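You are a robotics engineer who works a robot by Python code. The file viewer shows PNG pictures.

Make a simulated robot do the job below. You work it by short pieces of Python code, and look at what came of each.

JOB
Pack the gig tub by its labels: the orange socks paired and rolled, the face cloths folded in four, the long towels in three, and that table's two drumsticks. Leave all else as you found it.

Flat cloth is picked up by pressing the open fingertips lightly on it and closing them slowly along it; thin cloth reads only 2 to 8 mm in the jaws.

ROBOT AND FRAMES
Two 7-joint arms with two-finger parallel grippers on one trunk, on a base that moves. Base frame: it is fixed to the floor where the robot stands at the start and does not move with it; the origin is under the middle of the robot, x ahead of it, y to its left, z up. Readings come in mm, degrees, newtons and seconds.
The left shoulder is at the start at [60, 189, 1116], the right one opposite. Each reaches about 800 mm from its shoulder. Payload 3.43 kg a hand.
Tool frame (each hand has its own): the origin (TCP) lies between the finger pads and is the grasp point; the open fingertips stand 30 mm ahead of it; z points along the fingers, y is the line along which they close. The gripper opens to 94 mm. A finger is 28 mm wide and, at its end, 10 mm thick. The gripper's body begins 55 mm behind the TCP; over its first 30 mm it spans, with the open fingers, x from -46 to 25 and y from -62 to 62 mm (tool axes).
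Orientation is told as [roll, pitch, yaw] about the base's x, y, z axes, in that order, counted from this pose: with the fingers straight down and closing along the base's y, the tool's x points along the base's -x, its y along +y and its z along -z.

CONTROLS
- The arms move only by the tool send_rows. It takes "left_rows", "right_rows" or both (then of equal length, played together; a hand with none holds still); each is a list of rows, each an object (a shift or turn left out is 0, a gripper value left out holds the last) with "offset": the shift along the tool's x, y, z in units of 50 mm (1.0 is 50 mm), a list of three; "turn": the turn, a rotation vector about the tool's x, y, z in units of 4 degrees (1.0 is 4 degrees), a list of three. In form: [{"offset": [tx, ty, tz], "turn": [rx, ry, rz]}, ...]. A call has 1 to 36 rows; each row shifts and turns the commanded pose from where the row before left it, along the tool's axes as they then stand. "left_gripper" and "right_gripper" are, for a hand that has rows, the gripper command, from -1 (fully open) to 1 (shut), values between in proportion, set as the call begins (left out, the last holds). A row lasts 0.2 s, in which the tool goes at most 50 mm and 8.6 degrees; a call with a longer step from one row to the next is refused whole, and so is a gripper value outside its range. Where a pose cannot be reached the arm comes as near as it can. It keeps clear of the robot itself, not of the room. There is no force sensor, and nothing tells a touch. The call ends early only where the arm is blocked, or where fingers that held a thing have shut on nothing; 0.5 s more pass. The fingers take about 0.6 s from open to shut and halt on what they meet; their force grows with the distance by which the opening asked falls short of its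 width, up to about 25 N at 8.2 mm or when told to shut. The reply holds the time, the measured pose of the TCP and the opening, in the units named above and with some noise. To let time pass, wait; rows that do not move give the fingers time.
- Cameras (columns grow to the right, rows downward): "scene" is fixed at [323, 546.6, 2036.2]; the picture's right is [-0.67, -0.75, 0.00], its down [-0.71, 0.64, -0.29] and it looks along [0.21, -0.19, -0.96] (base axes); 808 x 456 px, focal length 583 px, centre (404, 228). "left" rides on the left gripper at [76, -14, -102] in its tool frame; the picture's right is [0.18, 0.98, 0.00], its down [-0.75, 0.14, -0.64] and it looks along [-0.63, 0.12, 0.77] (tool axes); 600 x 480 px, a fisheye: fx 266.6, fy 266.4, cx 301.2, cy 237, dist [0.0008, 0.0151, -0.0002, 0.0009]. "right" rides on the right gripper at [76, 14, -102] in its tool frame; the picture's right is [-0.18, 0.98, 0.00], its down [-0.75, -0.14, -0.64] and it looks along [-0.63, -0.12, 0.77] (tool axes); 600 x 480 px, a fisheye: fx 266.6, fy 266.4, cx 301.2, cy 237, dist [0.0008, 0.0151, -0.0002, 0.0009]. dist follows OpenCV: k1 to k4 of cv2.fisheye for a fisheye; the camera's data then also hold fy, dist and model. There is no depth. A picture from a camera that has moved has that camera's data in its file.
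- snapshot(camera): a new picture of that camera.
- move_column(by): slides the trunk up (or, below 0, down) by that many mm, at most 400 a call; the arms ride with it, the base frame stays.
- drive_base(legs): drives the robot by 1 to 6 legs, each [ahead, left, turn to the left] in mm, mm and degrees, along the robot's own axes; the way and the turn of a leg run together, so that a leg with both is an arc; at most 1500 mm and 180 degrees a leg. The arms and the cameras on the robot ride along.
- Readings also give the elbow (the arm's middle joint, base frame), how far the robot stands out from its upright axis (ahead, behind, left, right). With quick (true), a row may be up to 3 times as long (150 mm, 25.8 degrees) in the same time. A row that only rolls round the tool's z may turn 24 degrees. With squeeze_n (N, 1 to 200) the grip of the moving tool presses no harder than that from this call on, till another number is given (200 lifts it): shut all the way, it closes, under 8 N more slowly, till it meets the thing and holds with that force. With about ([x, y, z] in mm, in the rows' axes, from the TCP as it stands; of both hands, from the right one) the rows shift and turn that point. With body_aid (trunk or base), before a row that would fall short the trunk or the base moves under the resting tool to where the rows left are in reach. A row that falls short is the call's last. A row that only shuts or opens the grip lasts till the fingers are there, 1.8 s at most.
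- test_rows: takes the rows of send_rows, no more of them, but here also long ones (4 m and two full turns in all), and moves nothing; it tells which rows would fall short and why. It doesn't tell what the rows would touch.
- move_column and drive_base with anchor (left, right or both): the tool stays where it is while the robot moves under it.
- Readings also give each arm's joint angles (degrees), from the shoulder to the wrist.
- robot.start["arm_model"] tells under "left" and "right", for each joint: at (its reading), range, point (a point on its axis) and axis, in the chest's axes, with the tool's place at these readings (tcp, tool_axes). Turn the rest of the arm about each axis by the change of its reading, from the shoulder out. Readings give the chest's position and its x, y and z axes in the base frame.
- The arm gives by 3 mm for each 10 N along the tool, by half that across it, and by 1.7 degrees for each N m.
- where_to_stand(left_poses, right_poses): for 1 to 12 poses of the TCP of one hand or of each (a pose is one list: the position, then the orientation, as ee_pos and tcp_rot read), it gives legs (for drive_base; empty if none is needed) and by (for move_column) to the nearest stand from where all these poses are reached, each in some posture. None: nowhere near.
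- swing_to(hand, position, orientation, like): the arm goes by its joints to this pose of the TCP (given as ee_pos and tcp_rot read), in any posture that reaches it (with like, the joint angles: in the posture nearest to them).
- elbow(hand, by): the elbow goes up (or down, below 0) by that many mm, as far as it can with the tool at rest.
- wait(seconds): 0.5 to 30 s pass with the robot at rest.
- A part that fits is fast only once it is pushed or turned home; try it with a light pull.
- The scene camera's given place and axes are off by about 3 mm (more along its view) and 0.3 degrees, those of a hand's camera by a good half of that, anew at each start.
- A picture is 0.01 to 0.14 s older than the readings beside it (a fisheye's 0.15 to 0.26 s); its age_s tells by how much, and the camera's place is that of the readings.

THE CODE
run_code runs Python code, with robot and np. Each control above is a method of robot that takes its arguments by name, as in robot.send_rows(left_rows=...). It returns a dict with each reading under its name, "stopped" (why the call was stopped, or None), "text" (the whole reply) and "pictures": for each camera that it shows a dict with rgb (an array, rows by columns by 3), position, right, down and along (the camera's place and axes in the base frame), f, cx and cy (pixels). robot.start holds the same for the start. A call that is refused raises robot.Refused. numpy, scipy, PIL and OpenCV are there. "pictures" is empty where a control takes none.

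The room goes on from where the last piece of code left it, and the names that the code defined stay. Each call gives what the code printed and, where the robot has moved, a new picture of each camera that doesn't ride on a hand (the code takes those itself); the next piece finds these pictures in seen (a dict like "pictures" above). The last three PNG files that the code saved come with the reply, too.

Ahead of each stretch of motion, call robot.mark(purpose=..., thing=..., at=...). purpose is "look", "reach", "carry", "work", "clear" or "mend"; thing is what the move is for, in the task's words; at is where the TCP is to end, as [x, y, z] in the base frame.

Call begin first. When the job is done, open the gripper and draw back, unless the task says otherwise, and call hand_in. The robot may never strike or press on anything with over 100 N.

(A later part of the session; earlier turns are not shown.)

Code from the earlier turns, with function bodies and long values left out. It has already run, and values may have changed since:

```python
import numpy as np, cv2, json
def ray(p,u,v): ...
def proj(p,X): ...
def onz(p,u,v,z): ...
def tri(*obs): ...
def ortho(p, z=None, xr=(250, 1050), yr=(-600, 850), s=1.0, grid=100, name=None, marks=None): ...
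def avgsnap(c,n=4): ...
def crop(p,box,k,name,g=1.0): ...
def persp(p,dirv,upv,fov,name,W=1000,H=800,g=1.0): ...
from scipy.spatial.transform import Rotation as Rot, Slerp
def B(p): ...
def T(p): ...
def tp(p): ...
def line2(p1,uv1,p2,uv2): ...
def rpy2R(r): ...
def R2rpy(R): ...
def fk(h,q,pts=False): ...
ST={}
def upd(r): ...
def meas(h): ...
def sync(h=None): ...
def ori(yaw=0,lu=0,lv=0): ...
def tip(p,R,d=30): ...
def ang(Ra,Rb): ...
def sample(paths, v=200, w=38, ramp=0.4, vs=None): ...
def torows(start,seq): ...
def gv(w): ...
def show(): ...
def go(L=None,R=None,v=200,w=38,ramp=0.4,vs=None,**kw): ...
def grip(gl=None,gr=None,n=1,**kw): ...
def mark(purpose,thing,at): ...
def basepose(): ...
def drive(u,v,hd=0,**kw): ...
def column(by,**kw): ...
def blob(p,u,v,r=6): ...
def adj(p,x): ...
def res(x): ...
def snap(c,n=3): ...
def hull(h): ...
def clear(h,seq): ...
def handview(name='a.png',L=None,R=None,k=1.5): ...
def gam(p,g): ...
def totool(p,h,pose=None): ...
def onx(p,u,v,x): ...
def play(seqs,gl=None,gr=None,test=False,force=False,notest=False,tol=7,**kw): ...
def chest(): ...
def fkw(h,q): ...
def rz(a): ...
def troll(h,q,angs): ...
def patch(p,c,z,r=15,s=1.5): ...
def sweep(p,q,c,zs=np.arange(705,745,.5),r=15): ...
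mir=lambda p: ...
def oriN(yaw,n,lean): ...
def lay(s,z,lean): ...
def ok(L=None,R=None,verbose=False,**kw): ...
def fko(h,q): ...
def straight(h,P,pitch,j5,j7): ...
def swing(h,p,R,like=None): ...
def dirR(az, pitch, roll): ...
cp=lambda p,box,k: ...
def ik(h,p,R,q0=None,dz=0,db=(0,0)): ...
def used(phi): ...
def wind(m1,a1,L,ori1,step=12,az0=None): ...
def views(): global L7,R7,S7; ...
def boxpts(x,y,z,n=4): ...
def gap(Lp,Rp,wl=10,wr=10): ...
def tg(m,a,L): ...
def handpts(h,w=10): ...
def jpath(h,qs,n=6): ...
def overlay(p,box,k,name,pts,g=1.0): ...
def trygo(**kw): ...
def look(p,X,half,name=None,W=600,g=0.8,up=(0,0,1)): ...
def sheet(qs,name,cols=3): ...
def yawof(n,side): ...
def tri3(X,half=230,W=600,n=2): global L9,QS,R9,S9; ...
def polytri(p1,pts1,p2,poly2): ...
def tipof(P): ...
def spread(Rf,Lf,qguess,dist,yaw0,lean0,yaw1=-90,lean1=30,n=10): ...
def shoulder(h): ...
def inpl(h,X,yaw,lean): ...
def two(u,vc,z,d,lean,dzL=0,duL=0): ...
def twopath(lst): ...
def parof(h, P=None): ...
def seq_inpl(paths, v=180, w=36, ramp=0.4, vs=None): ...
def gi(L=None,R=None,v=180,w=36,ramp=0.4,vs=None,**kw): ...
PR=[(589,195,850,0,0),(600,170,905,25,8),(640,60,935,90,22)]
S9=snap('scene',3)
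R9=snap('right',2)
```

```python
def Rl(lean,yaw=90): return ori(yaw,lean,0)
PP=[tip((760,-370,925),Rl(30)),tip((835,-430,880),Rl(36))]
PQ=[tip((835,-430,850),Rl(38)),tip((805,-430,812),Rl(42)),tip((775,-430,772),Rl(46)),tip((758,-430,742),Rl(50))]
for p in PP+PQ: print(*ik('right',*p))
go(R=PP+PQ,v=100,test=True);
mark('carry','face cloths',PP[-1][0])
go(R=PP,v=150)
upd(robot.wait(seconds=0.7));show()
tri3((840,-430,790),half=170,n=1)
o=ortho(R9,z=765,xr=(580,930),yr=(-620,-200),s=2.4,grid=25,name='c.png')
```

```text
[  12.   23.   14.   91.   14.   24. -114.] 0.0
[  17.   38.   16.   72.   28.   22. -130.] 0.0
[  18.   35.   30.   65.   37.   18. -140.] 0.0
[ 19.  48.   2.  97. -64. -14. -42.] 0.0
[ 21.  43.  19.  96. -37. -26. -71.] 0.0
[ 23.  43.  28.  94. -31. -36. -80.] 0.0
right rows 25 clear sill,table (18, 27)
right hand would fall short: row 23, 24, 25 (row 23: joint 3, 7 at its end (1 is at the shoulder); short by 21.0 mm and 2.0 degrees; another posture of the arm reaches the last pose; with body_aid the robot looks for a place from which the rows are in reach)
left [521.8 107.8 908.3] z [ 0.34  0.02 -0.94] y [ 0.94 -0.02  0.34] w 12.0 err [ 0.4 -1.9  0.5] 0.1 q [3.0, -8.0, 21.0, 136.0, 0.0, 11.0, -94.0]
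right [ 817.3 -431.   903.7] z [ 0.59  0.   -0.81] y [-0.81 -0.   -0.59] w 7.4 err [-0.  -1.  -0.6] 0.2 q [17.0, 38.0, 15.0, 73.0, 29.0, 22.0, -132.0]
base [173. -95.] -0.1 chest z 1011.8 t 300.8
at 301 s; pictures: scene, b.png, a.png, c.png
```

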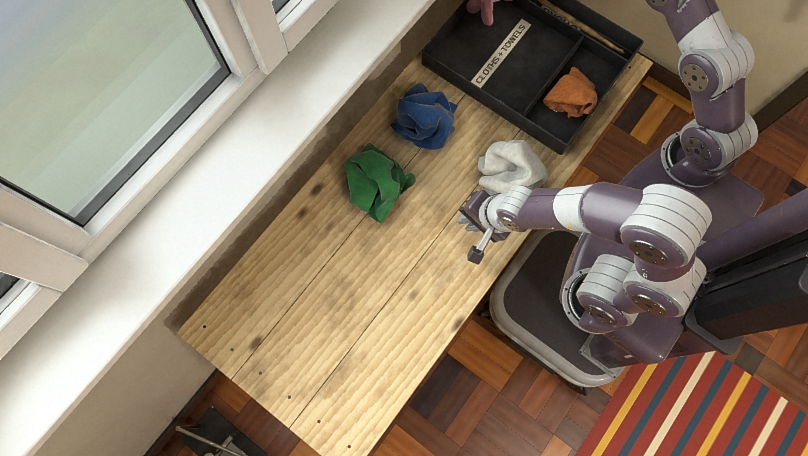

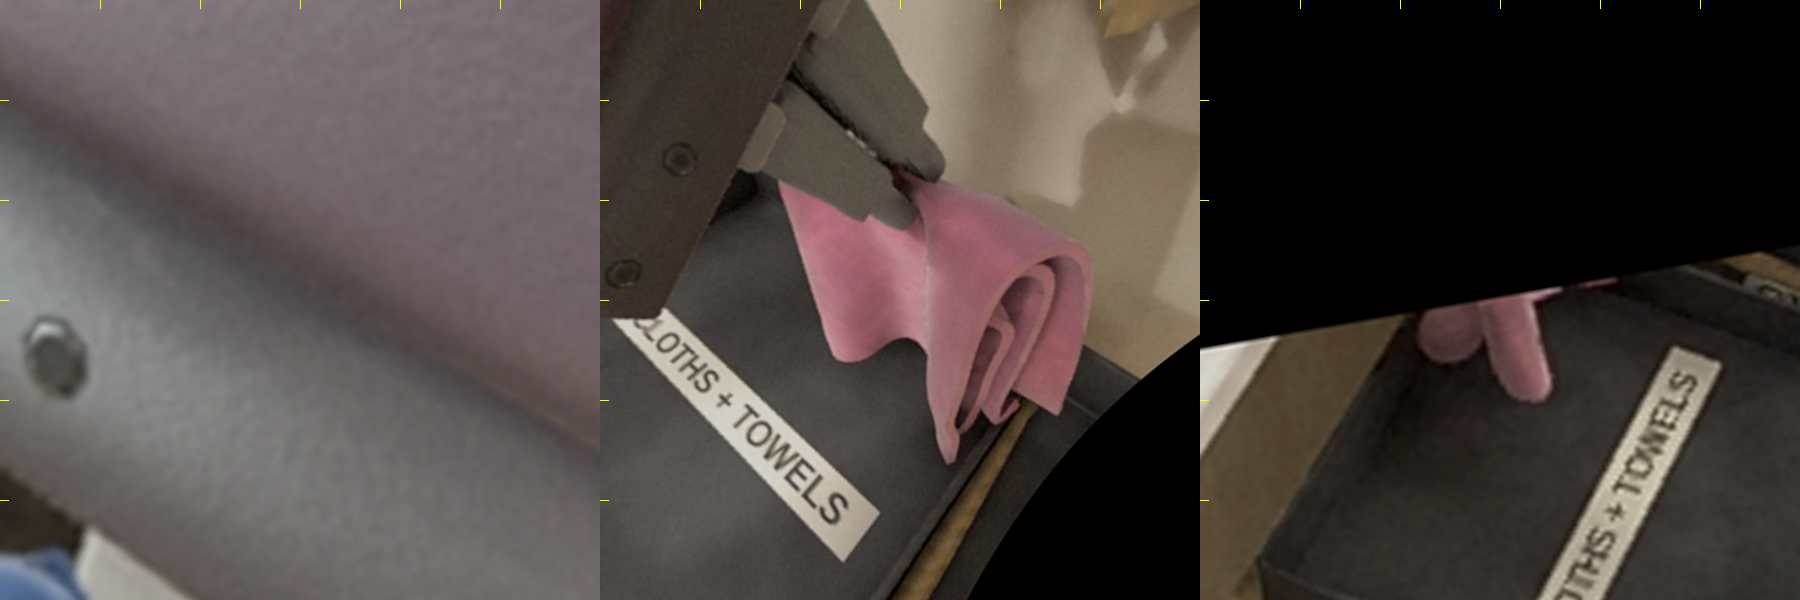

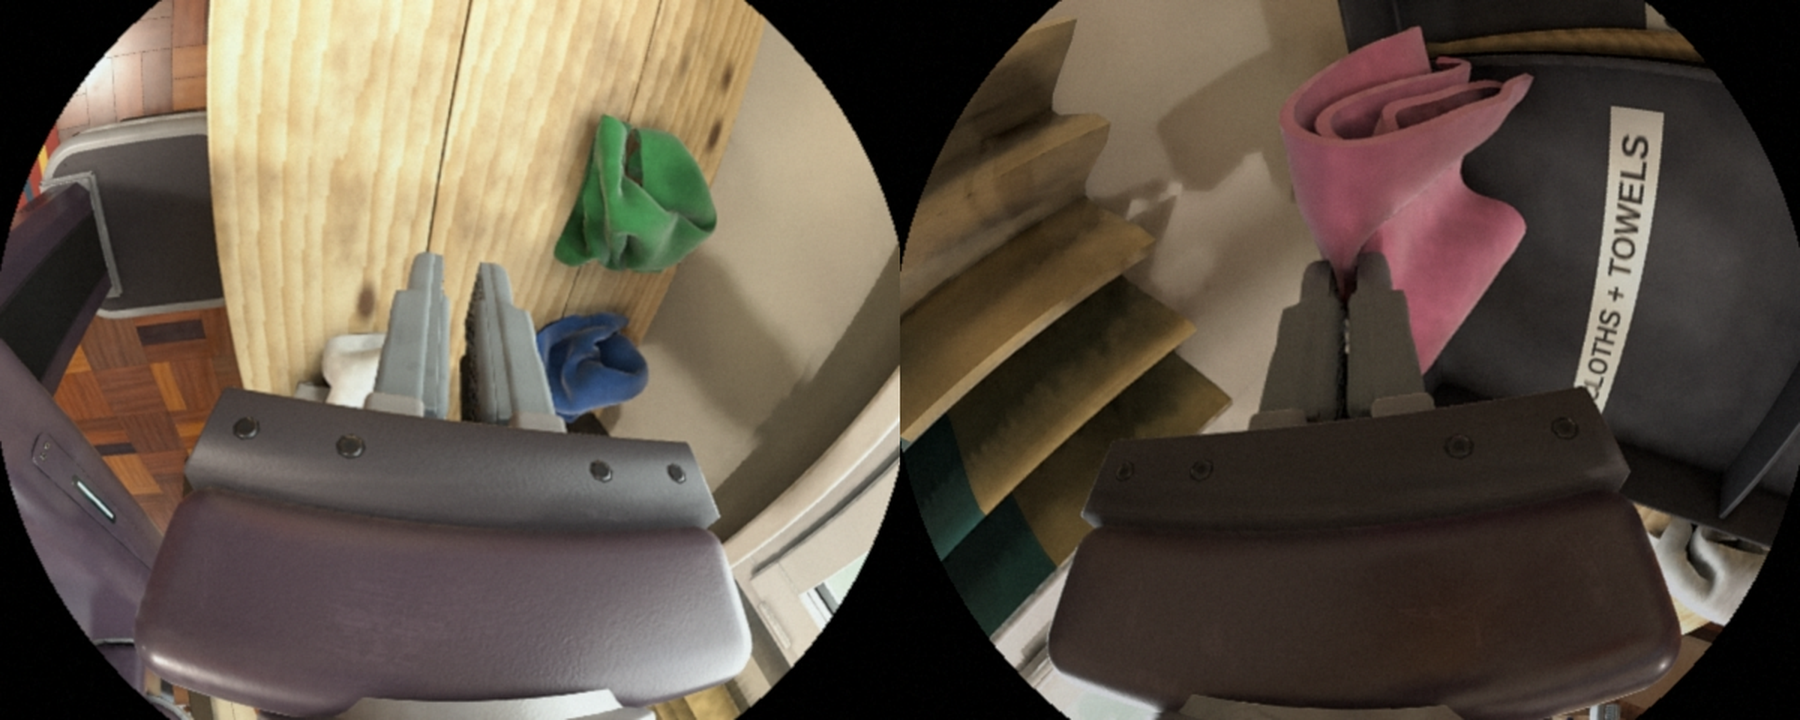

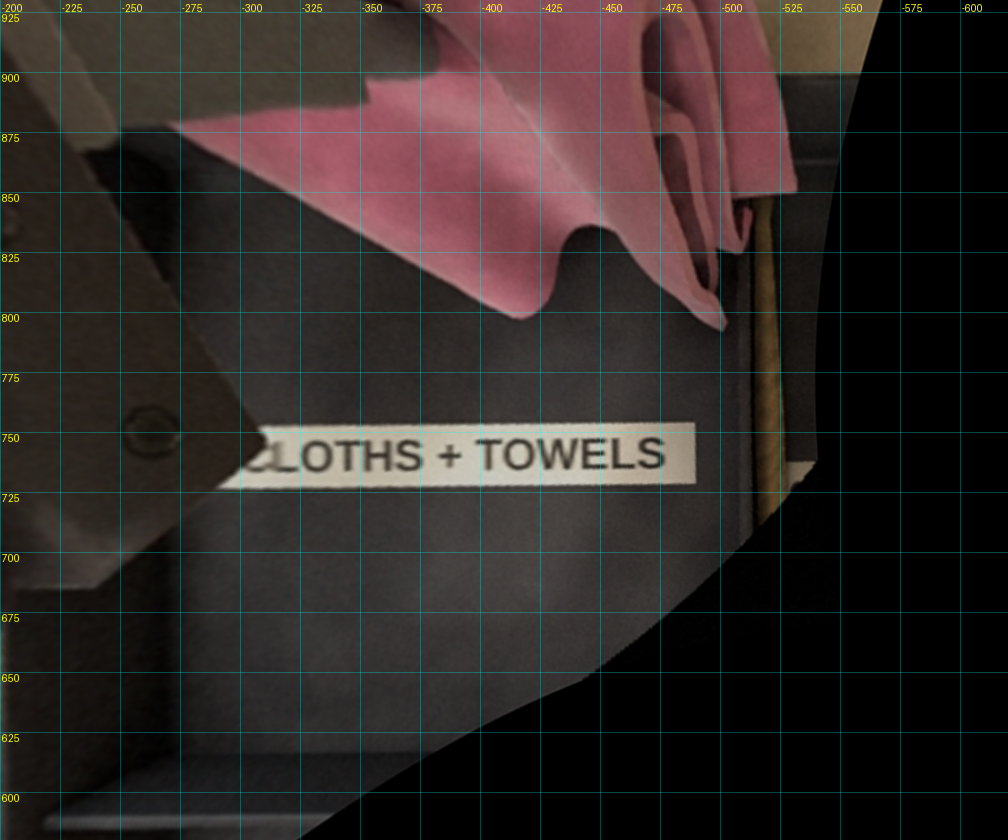

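```python
PR=[(856,-428,868,90,44),(838,-428,826,90,44),(800,-428,780,90,46)]
PR2=[(765,-428,750,90,48),(745,-428,741,90,50)]
gi(R=PR+PR2,v=80,test=True)
mark('carry','face cloths',(780,-424,800))
gi(R=PR,v=80)
upd(robot.wait(seconds=0.5));show()
tri3((830,-430,750),half=130,n=2)
```

```text
right rows 15 clear sill,table (18, 19)
right hand would fall short: row 12, 13, 14 (row 12: joint 3, 7 at its end (1 is at the shoulder); short by 15.0 mm and 1.0 degrees; another posture of the arm reaches the last pose; with body_aid the robot looks for a place from which the rows are in reach)
left [522.  108.  908.2] z [ 0.34  0.02 -0.94] y [ 0.94 -0.02  0.34] w 12.0 err [ 0.5 -1.7  0.4] 0.0 q [3.0, -8.0, 21.0, 136.0, 0.0, 11.0, -94.0]
right [ 779.3 -423.4  800.1] z [ 0.7  -0.17 -0.7 ] y [-0.72 -0.07 -0.7 ] w 7.2 err [ 0.2 -0.6 -0.7] 0.3 q [14.0, 16.0, 84.0, 34.0, 27.0, 1.0, -132.0]
base [173. -95.] -0.1 chest z 1011.8 t 304.0
at 304 s; pictures: scene, b.png, a.png
```

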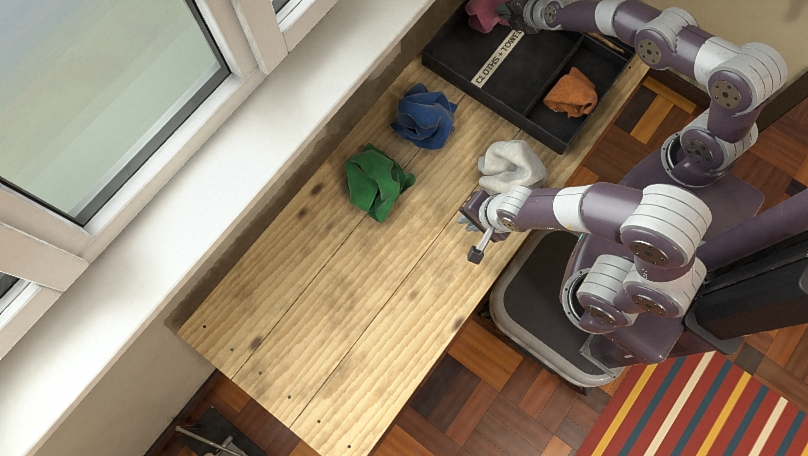

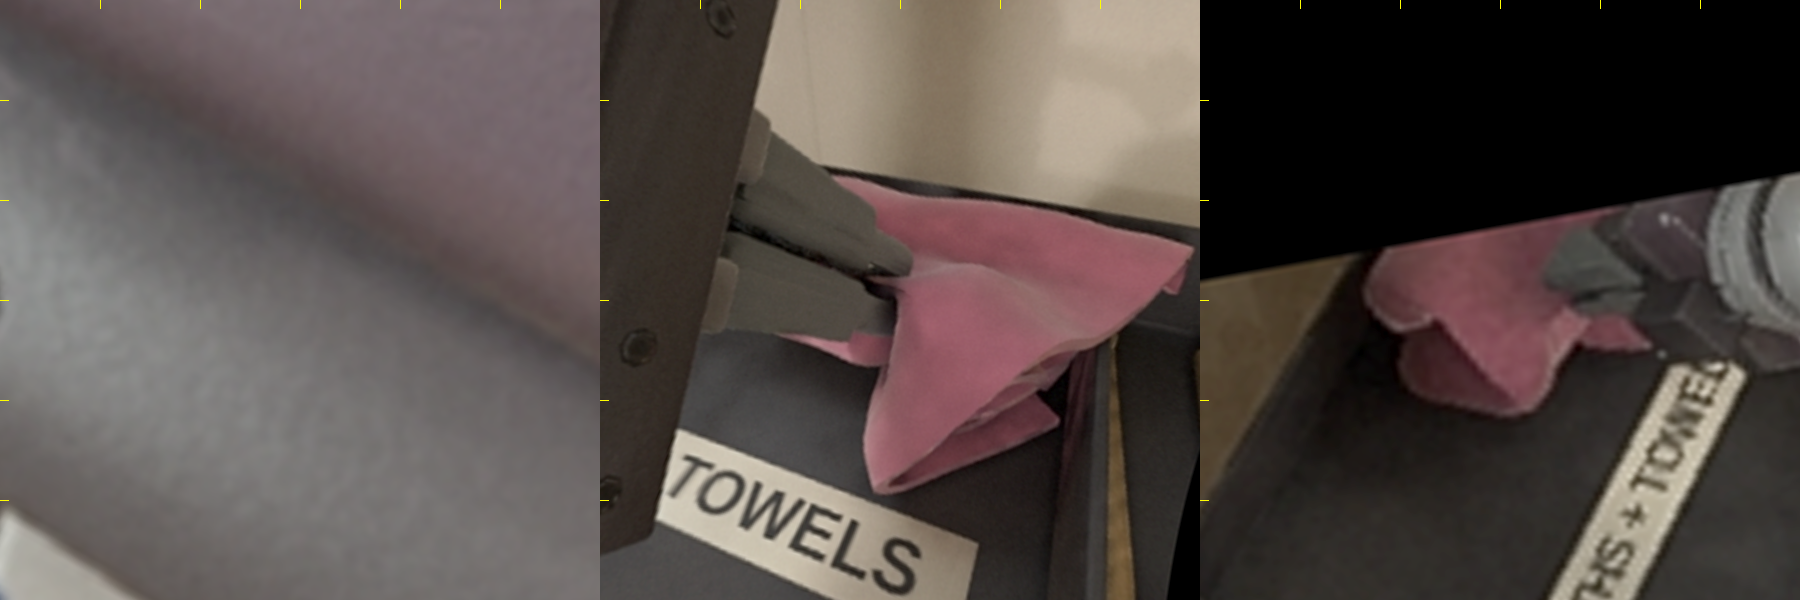

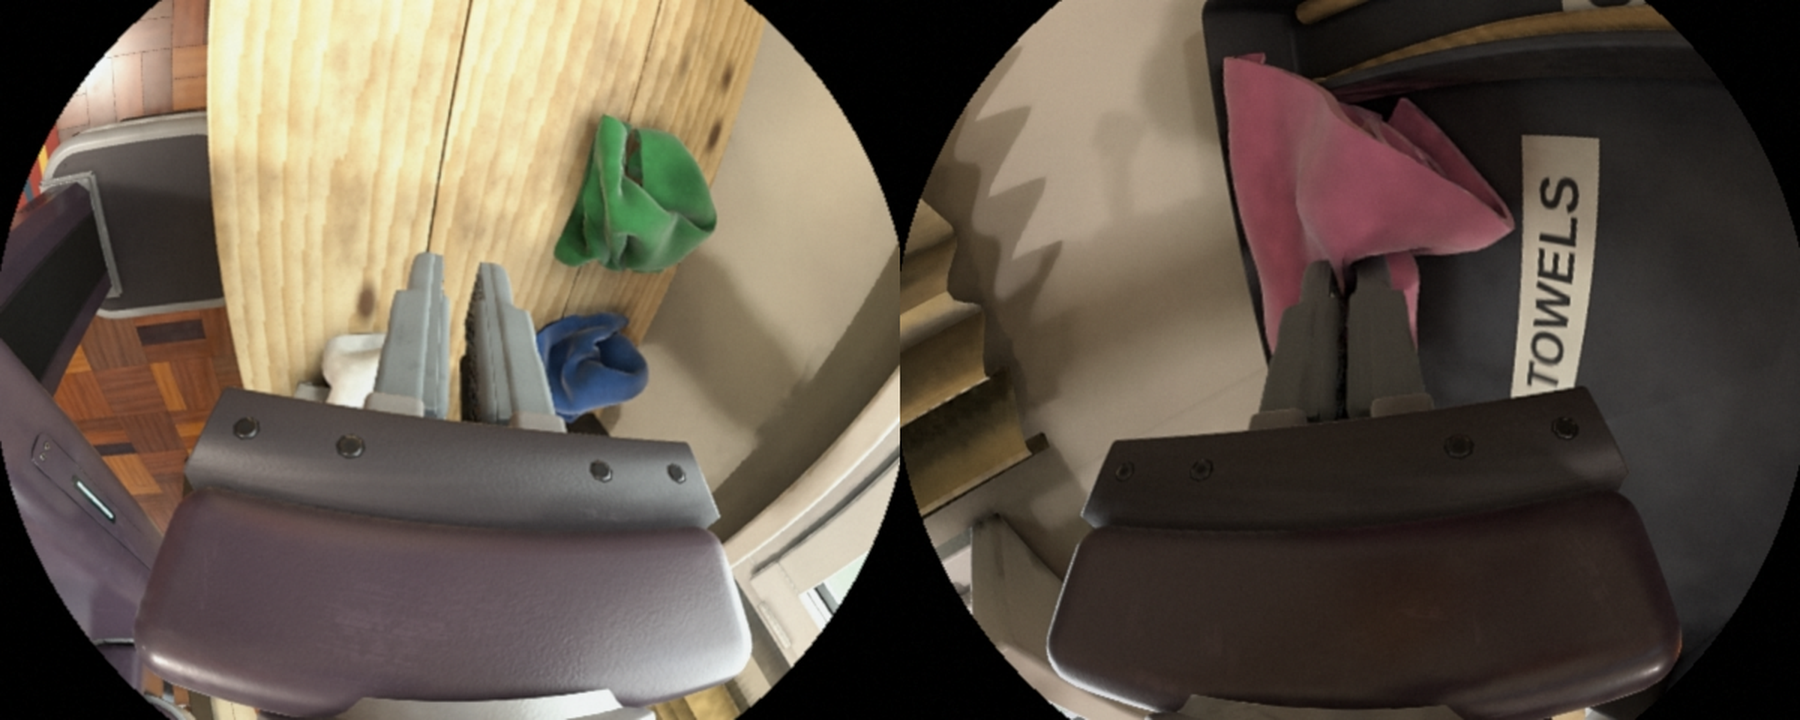

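```python
for lv in (-1,0,1,2,3,5,8):
    a=inpl('right',(780,-428,762),90,47);b=inpl('right',(745,-428,742),90,50);c=inpl('right',(715,-428,741),90,50)
    rot=lambda P,lv: tip(tipof(P),Rot.from_rotvec([0,0,np.radians(lv)]).as_matrix()@P[1])
    print(lv,ok(R=[rot(a,lv),rot(b,lv),rot(c,lv)],v=70))
print(T(ST['right_elbow']))
```

```text
-1 True
0 True
1 False
2 False
3 False
5 False
8 False
[ 421.865257  -333.0488777 1103.9      ]
at 304 s; pictures: scene
```

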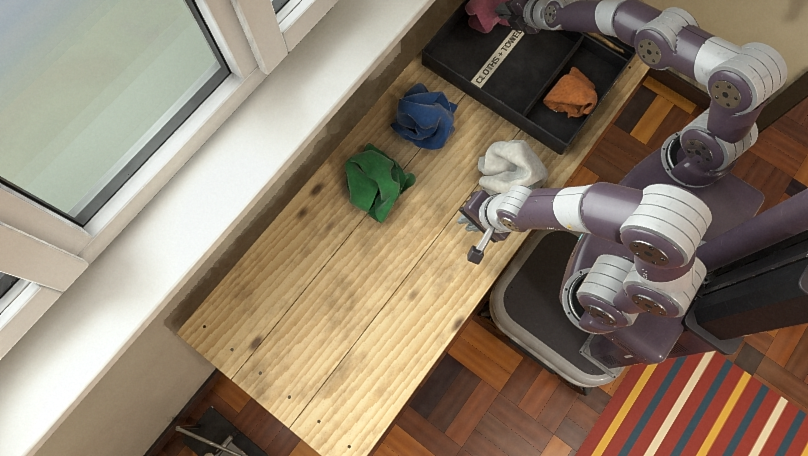

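```python
a=rot(inpl('right',(778,-428,764),90,46),-1);b=rot(inpl('right',(738,-428,748),90,45),-1)
mark('carry','face cloths',b[0])
go(R=[a,b],v=70)
upd(robot.wait(seconds=0.5));show()
tri3((800,-430,735),half=130,n=2)
```

```text
left [521.8 108.  908.3] z [ 0.34  0.02 -0.94] y [ 0.94 -0.02  0.34] w 12.0 err [ 0.3 -1.7  0.5] 0.0 q [3.0, -8.0, 22.0, 135.0, 0.0, 11.0, -94.0]
right [ 717.7 -423.1  768.6] z [ 0.68 -0.2  -0.71] y [-0.73 -0.06 -0.68] w 7.2 err [ 0.1 -1.1 -0.6] 0.1 q [16.0, 6.0, 95.0, 42.0, 5.0, -8.0, -110.0]
base [173. -95.] -0.1 chest z 1013.1 t 306.8
at 307 s; pictures: scene, b.png, a.png
```

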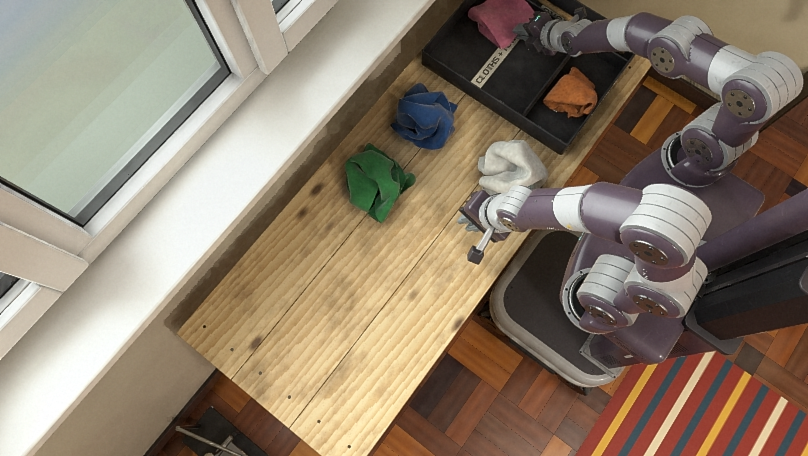

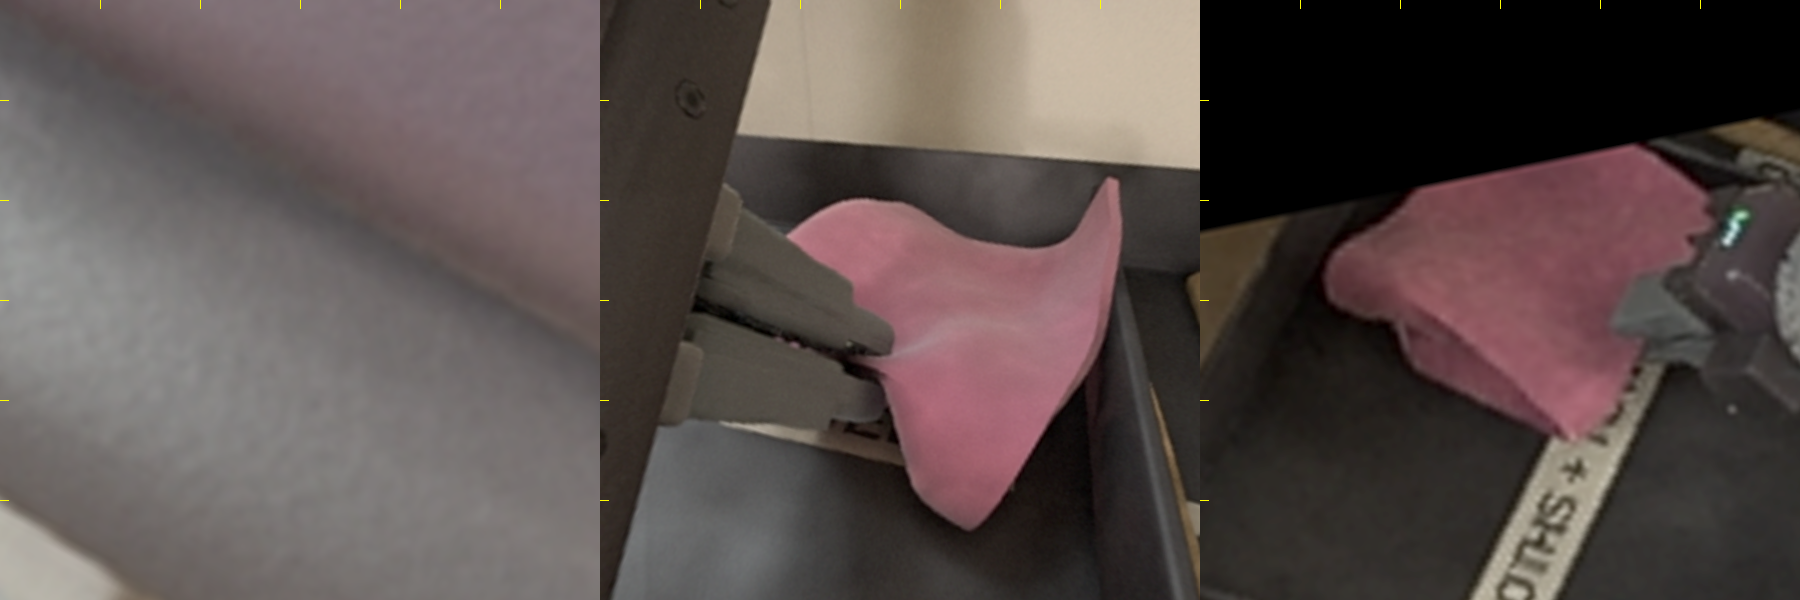

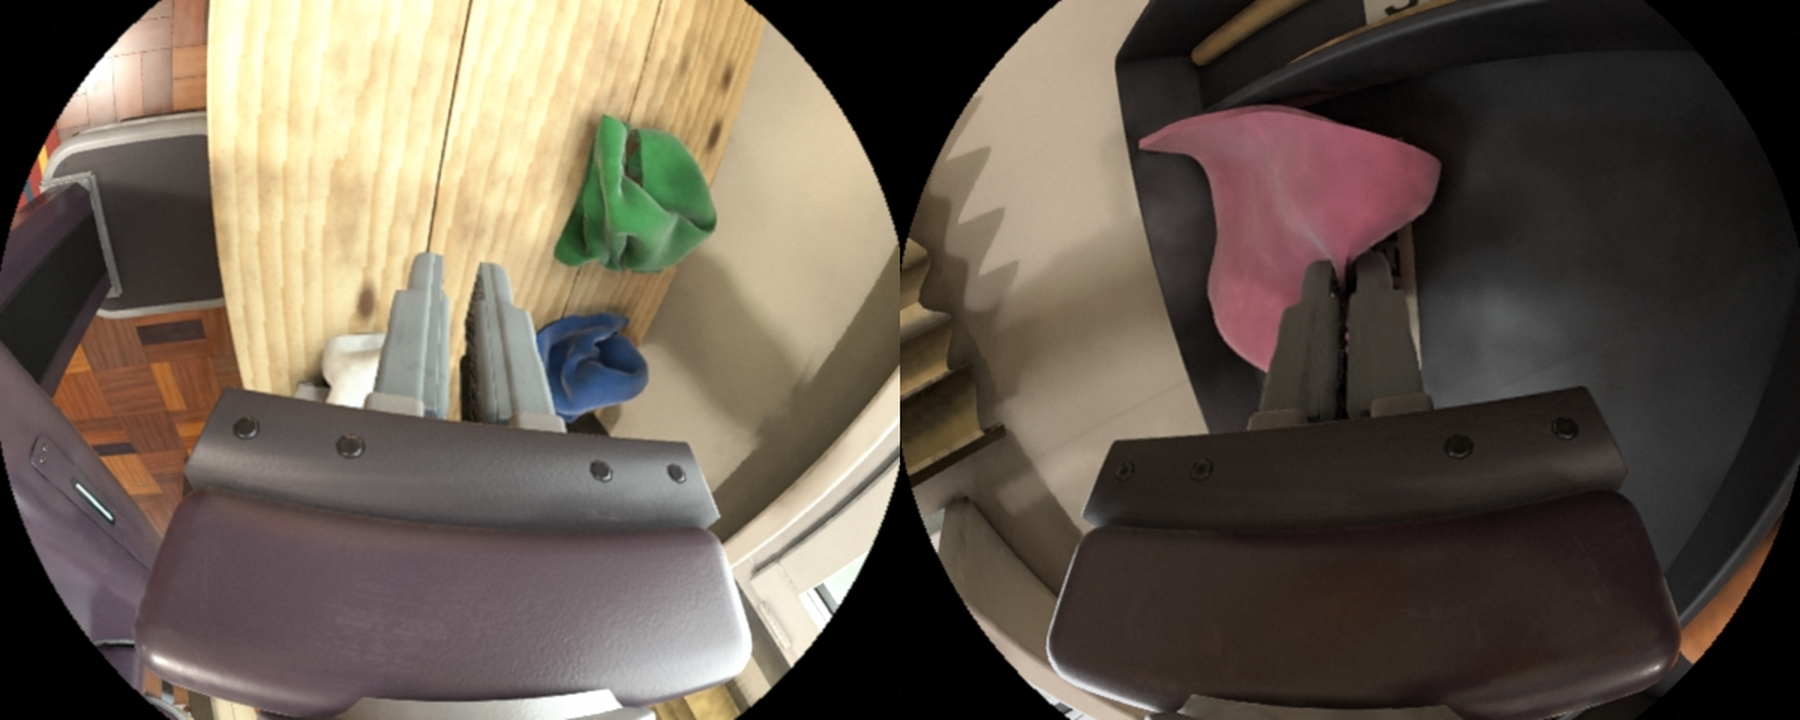

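```python
S9=snap('scene',8)
o=ortho(gam(S9,0.7),z=735,xr=(680,900),yr=(-540,-300),s=4.5,grid=20,name='c.png')
o=ortho(gam(R9,0.8),z=737,xr=(680,920),yr=(-540,-300),s=4,grid=20,name='b.png')
```

```text
at 307 s; pictures: c.png, b.png
```

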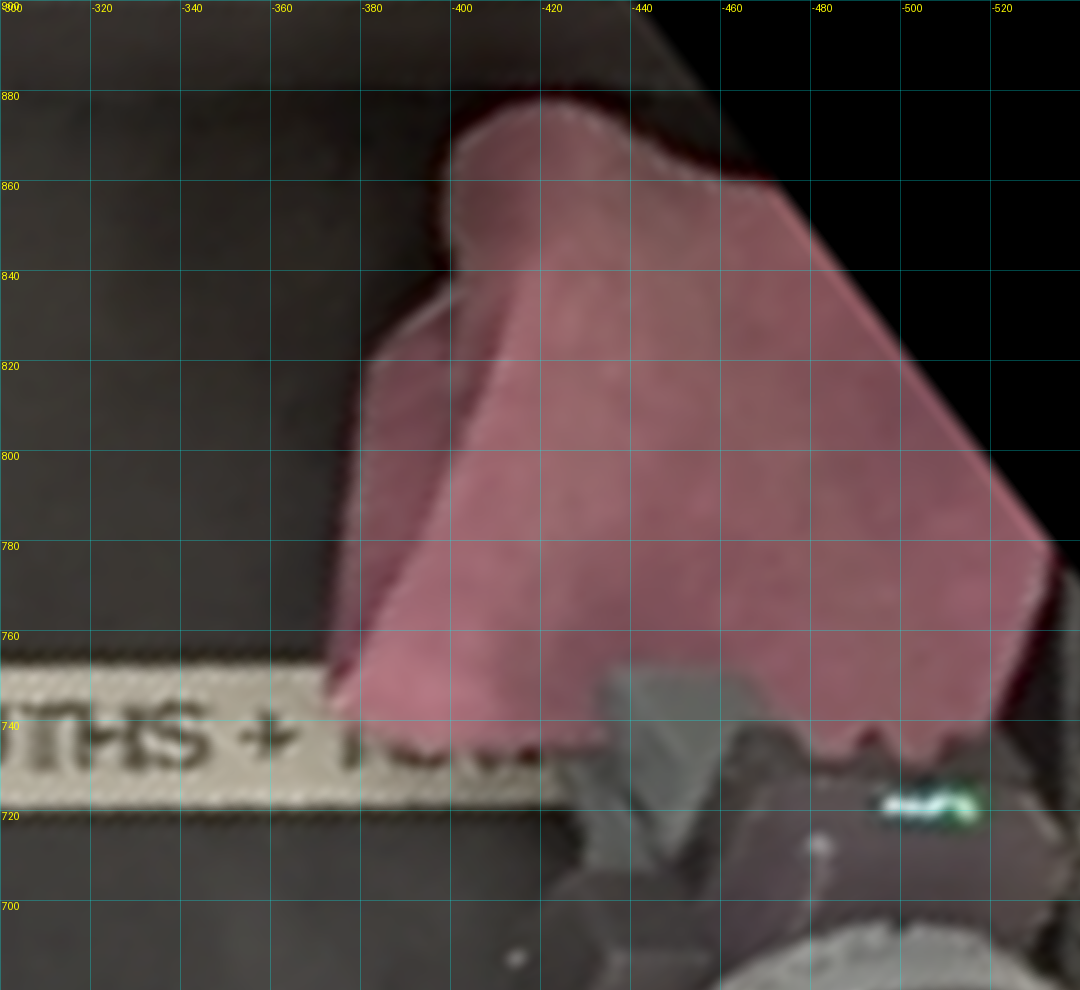

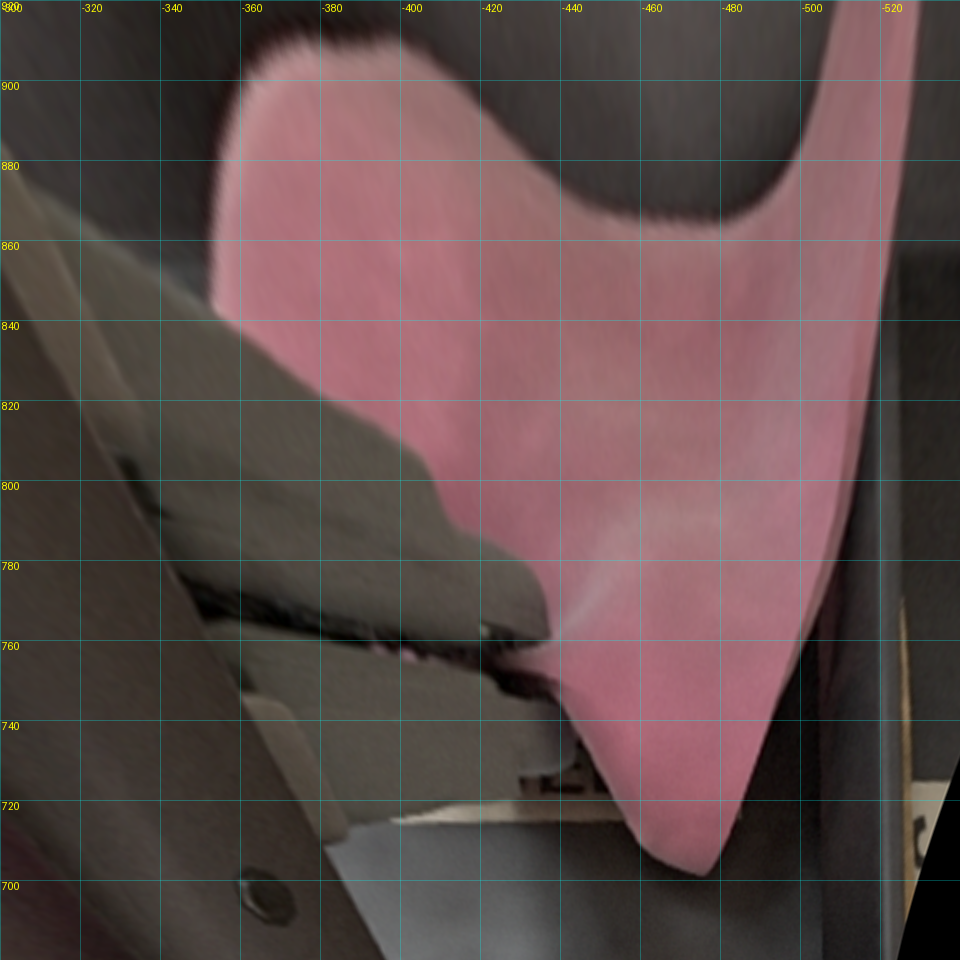

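```python
def azp(X,az,lean,side):
    # fingers point along az, leaning; x level; camera outboard
    return tip(X,rz(az)@ori(-90 if side=='L' else 90,lean,0))
db=(2,-235)
for dz in (150,-220):
  print('dz',dz)
  for azl,azr,ln in ((-40,12,48),(-45,20,48),(-35,25,45)):
    l=azp((745,-362,755),azl,ln,'L');r=azp((738,-415,758),azr,ln,'R')
    print(azl,azr,*ik('left',*l,dz=dz,db=db,q0=[0,30,30,90,0,-30 if dz>0 else 20,-90]),*ik('right',*r,dz=dz,db=db,q0=[0,30,30,90,0,-30 if dz>0 else 20,-90]),gap(l,r,25,8))
    l=azp((865,-378,870),azl,ln,'L');r=azp((862,-485,870),azr,ln,'R')
    print('   ',*ik('left',*l,dz=dz,db=db,q0=[0,30,30,90,0,-30 if dz>0 else 20,-90]),*ik('right',*r,dz=dz,db=db,q0=[0,30,30,90,0,-30 if dz>0 else 20,-90]),gap(l,r,25,8))
```

```text
dz 150
-40 12 [-16.  68.  29.  72. -30. -37. -82.] 0.0 [-12.  60.  39.  78.  -0. -44. -90.] 0.0 15
    [-14.  73.   2.  66. -73. -20. -36.] 0.0 [  0.  57.  20.  74. -27. -20. -73.] 0.0 69
-45 20 [-14.  69.  26.  72. -39. -38. -79.] 0.0 [ -8.  60.  38.  78. -13. -44. -89.] 0.0 14
    [-12.  74.   2.  64. -84. -24. -29.] 0.0 [  3.  61.  14.  76. -48. -23. -60.] 0.0 68
-35 25 [-18.  66.  29.  72. -22. -33. -83.] 0.0 [ -6.  60.  35.  79. -22. -39. -87.] 0.0 16
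    [-16.  73.  -1.  68. -74. -14. -30.] 0.0 [  4.  64.   7.  76. -68. -22. -45.] 0.0 67
dz -220
-40 12 [ -16.   -5.   60.   63.   49.   24. -153.] 0.0 [-12.  10.  13. 111. -11.  -2. -79.] 0.0 15
    [ -14.   41.    4.   47.   27.   47. -127.] 0.0 [   0.   25.   11.   65.   16.   33. -112.] 0.0 69
-45 20 [ -14.   -2.   58.   63.   53.   29. -162.] 0.0 [  -8.  -16.   63.   74.   38.   15. -135.] 0.0 14
    [ -12.   44.    3.   43.   31.   52. -133.] 0.0 [   3.   26.   12.   62.   28.   39. -128.] 0.0 68
-35 25 [ -18.    1.   48.   73.   38.   20. -138.] 0.0 [  -6.  -10.   55.   77.   41.   21. -144.] 0.0 16
    [ -16.   43.    1.   45.   18.   49. -116.] 0.0 [   4.   31.    8.   57.   28.   47. -131.] 0.0 67
at 307 s; pictures: none, as the robot has not moved
```

```python
mark('mend','face cloths',meas('right')[0])
column(150,anchor='right');show()
r=azp((738,-420,756),-4,47,'R')
drive(176,-335,anchor='right');show()
tri3((790,-420,740),half=130,n=2)
```

```text
left [ 521.6  108.  1058.1] z [ 0.34  0.02 -0.94] y [ 0.94 -0.02  0.34] w 12.0 err [0. 0. 0.] 0.0 q [3.0, -5.0, 15.0, 139.0, 0.0, 11.0, -94.0]
right [ 717.3 -422.8  768.4] z [ 0.68 -0.2  -0.71] y [-0.73 -0.06 -0.68] w 7.2 err [0. 0. 0.] 0.0 q [16.0, 44.0, 85.0, 26.0, 2.0, -20.0, -106.0]
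base [173. -95.] -0.1 chest z 1158.0 t 309.9
left [ 524.5 -140.6 1058.2] z [ 0.34  0.01 -0.94] y [ 0.94 -0.02  0.34] w 12.0 err [0. 0. 0.] 0.0 q [3.0, -5.0, 15.0, 139.0, 0.0, 11.0, -94.0]
right [ 716.  -433.7  769.6] z [ 0.67 -0.21 -0.71] y [-0.73 -0.05 -0.68] w 7.2 err [0. 0. 0.] 0.0 q [-23.0, 49.0, 69.0, 42.0, 59.0, -31.0, -130.0]
base [ 179. -344.] -0.6 chest z 1158.7 t 315.5
at 315 s; pictures: scene, b.png, a.png
```

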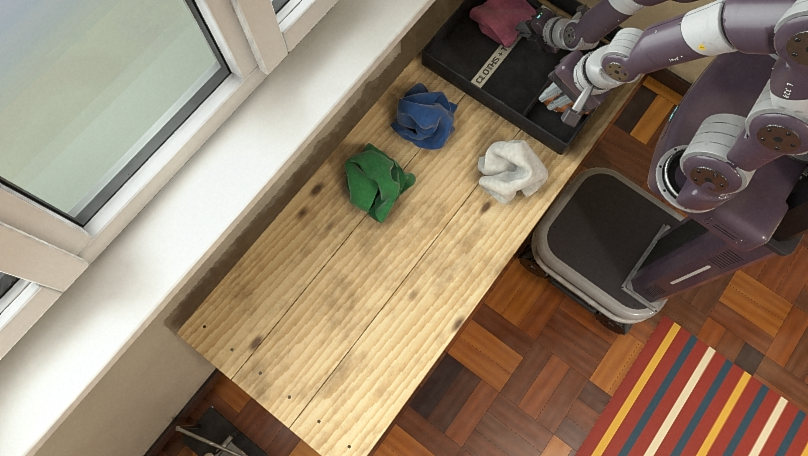

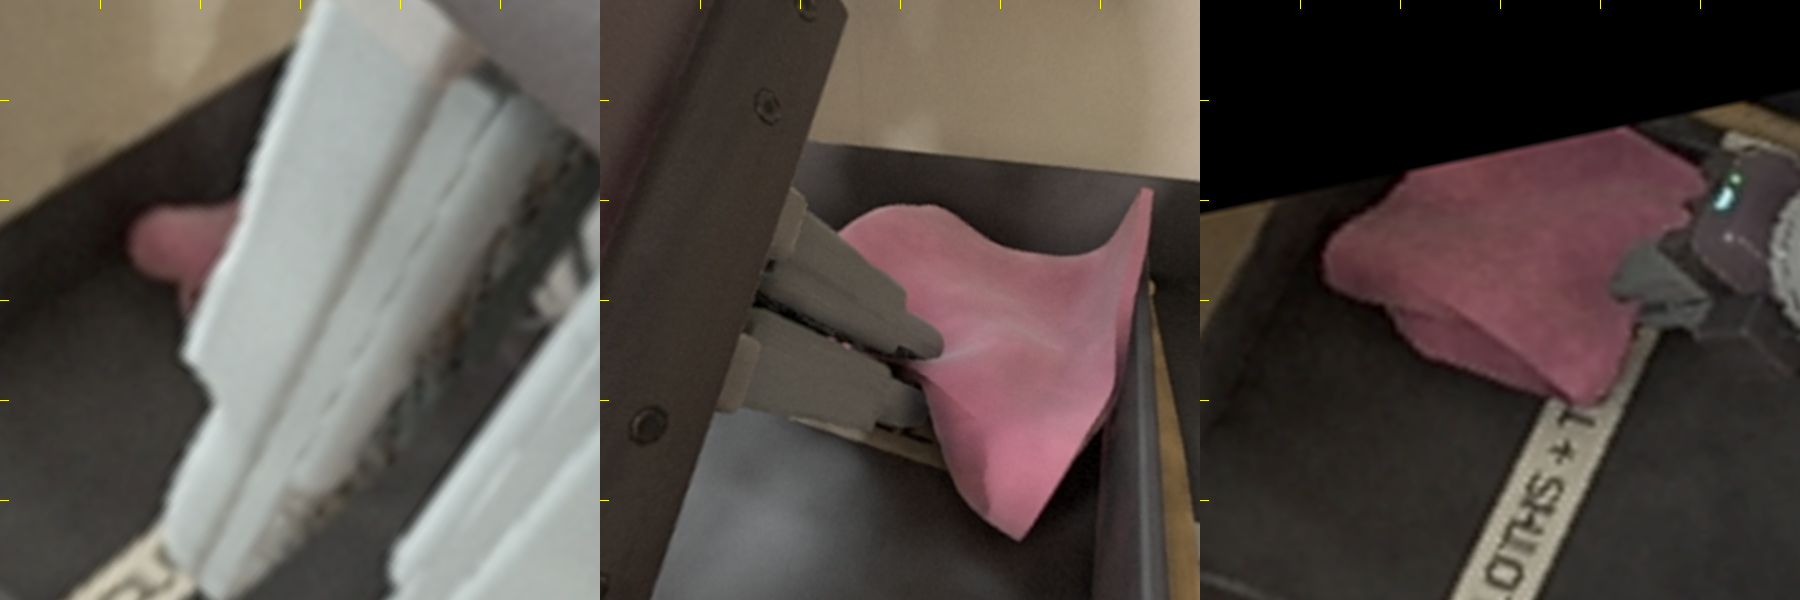

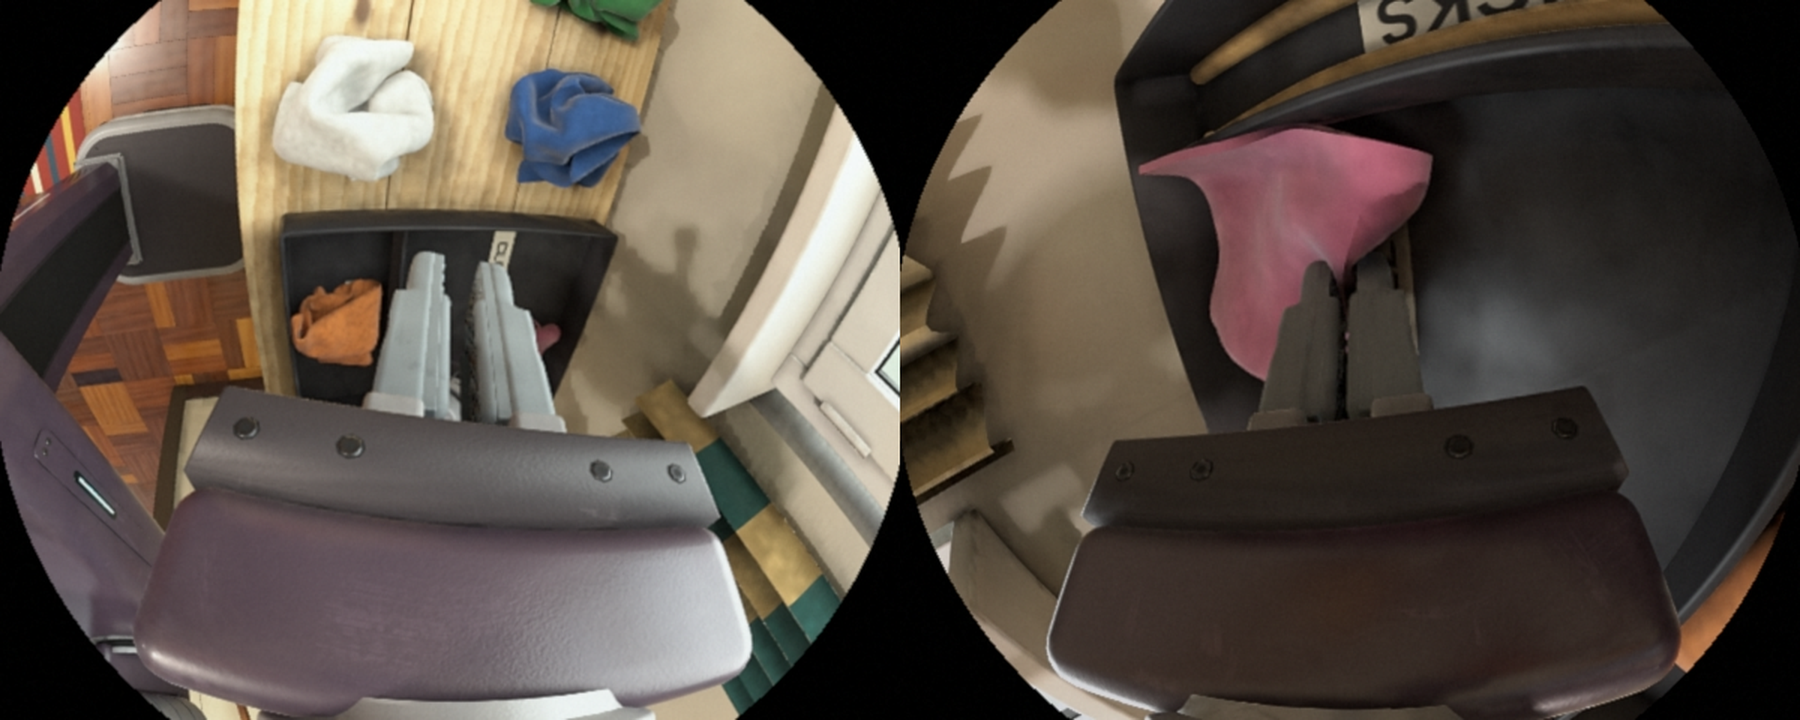

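```python
print(parof('right'),parof('left'))
PRr=[(738,-430,753,92,46),(737,-415,760,95,46),(736,-405,765,96,46)]
PLl=[(570,-190,950,-95,30),(650,-270,830,-115,44),(690,-305,790,-122,47)]
l=inpl('left',(745,-352,757),-122,47);r=inpl('right',PRr[-1][:3],96,46);print(gap(l,r,24,8),l[1].round(2),r[1].round(2))
gi(L=PLl,R=PRr,v=170,test=True);
```

```text
[ 736.20489082 -439.92214224  748.2951577    95.34057837   41.39005746] [ 534.71916766 -140.1493158  1029.97976745  -91.08768027   19.8344986 ]
4 [[ 0.47  0.56  0.68]
 [ 0.87 -0.42 -0.26]
 [ 0.14  0.72 -0.68]] [[ 0.15 -0.7   0.7 ]
 [-0.98 -0.03  0.17]
 [-0.1  -0.71 -0.69]]
gap 46
left rows 12 clear sill,table (202, 74)
right rows 12 clear sill,table (182, 37)
every row is in reach
at 315 s; pictures: scene
```

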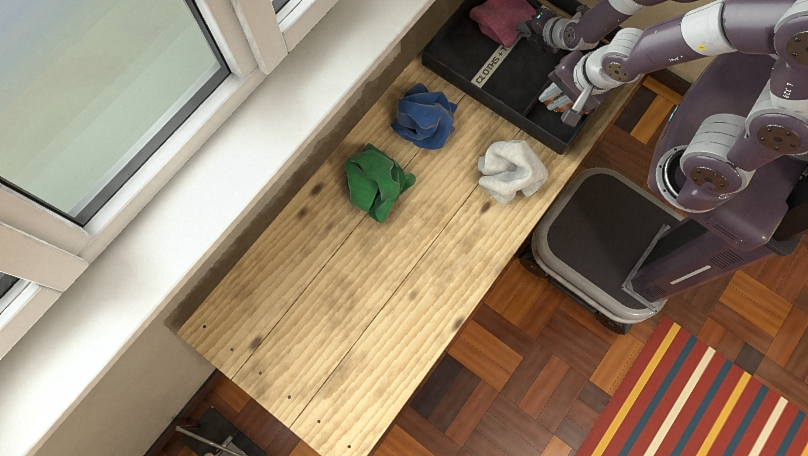

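```python
PLl=[(570,-190,950,-95,30),(650,-265,835,-118,44),(692,-298,792,-128,47)]
mark('mend','face cloths',(672,-290,812))
gi(L=PLl,R=PRr,v=170,gl=24)
upd(robot.wait(seconds=0.5));show()
tri3((765,-370,745),half=100,n=2)
```

```text
left [ 670.9 -292.8  812.6] z [ 0.7  -0.21 -0.69] y [ 0.51 -0.53  0.68] w 23.9 err [-0.1 -1.2  0.1] 0.3 q [-17.0, 49.0, 40.0, 92.0, 1.0, -49.0, -111.0]
right [ 715.8 -410.7  785.1] z [ 0.7   0.18 -0.69] y [-0.7  -0.03 -0.71] w 7.2 err [ 0.8 -0.5 -0.7] 0.2 q [-15.0, 38.0, 84.0, 35.0, 0.0, -24.0, -82.0]
base [ 179. -343.] -0.6 chest z 1155.5 t 318.7
at 319 s; pictures: scene, b.png, a.png
```

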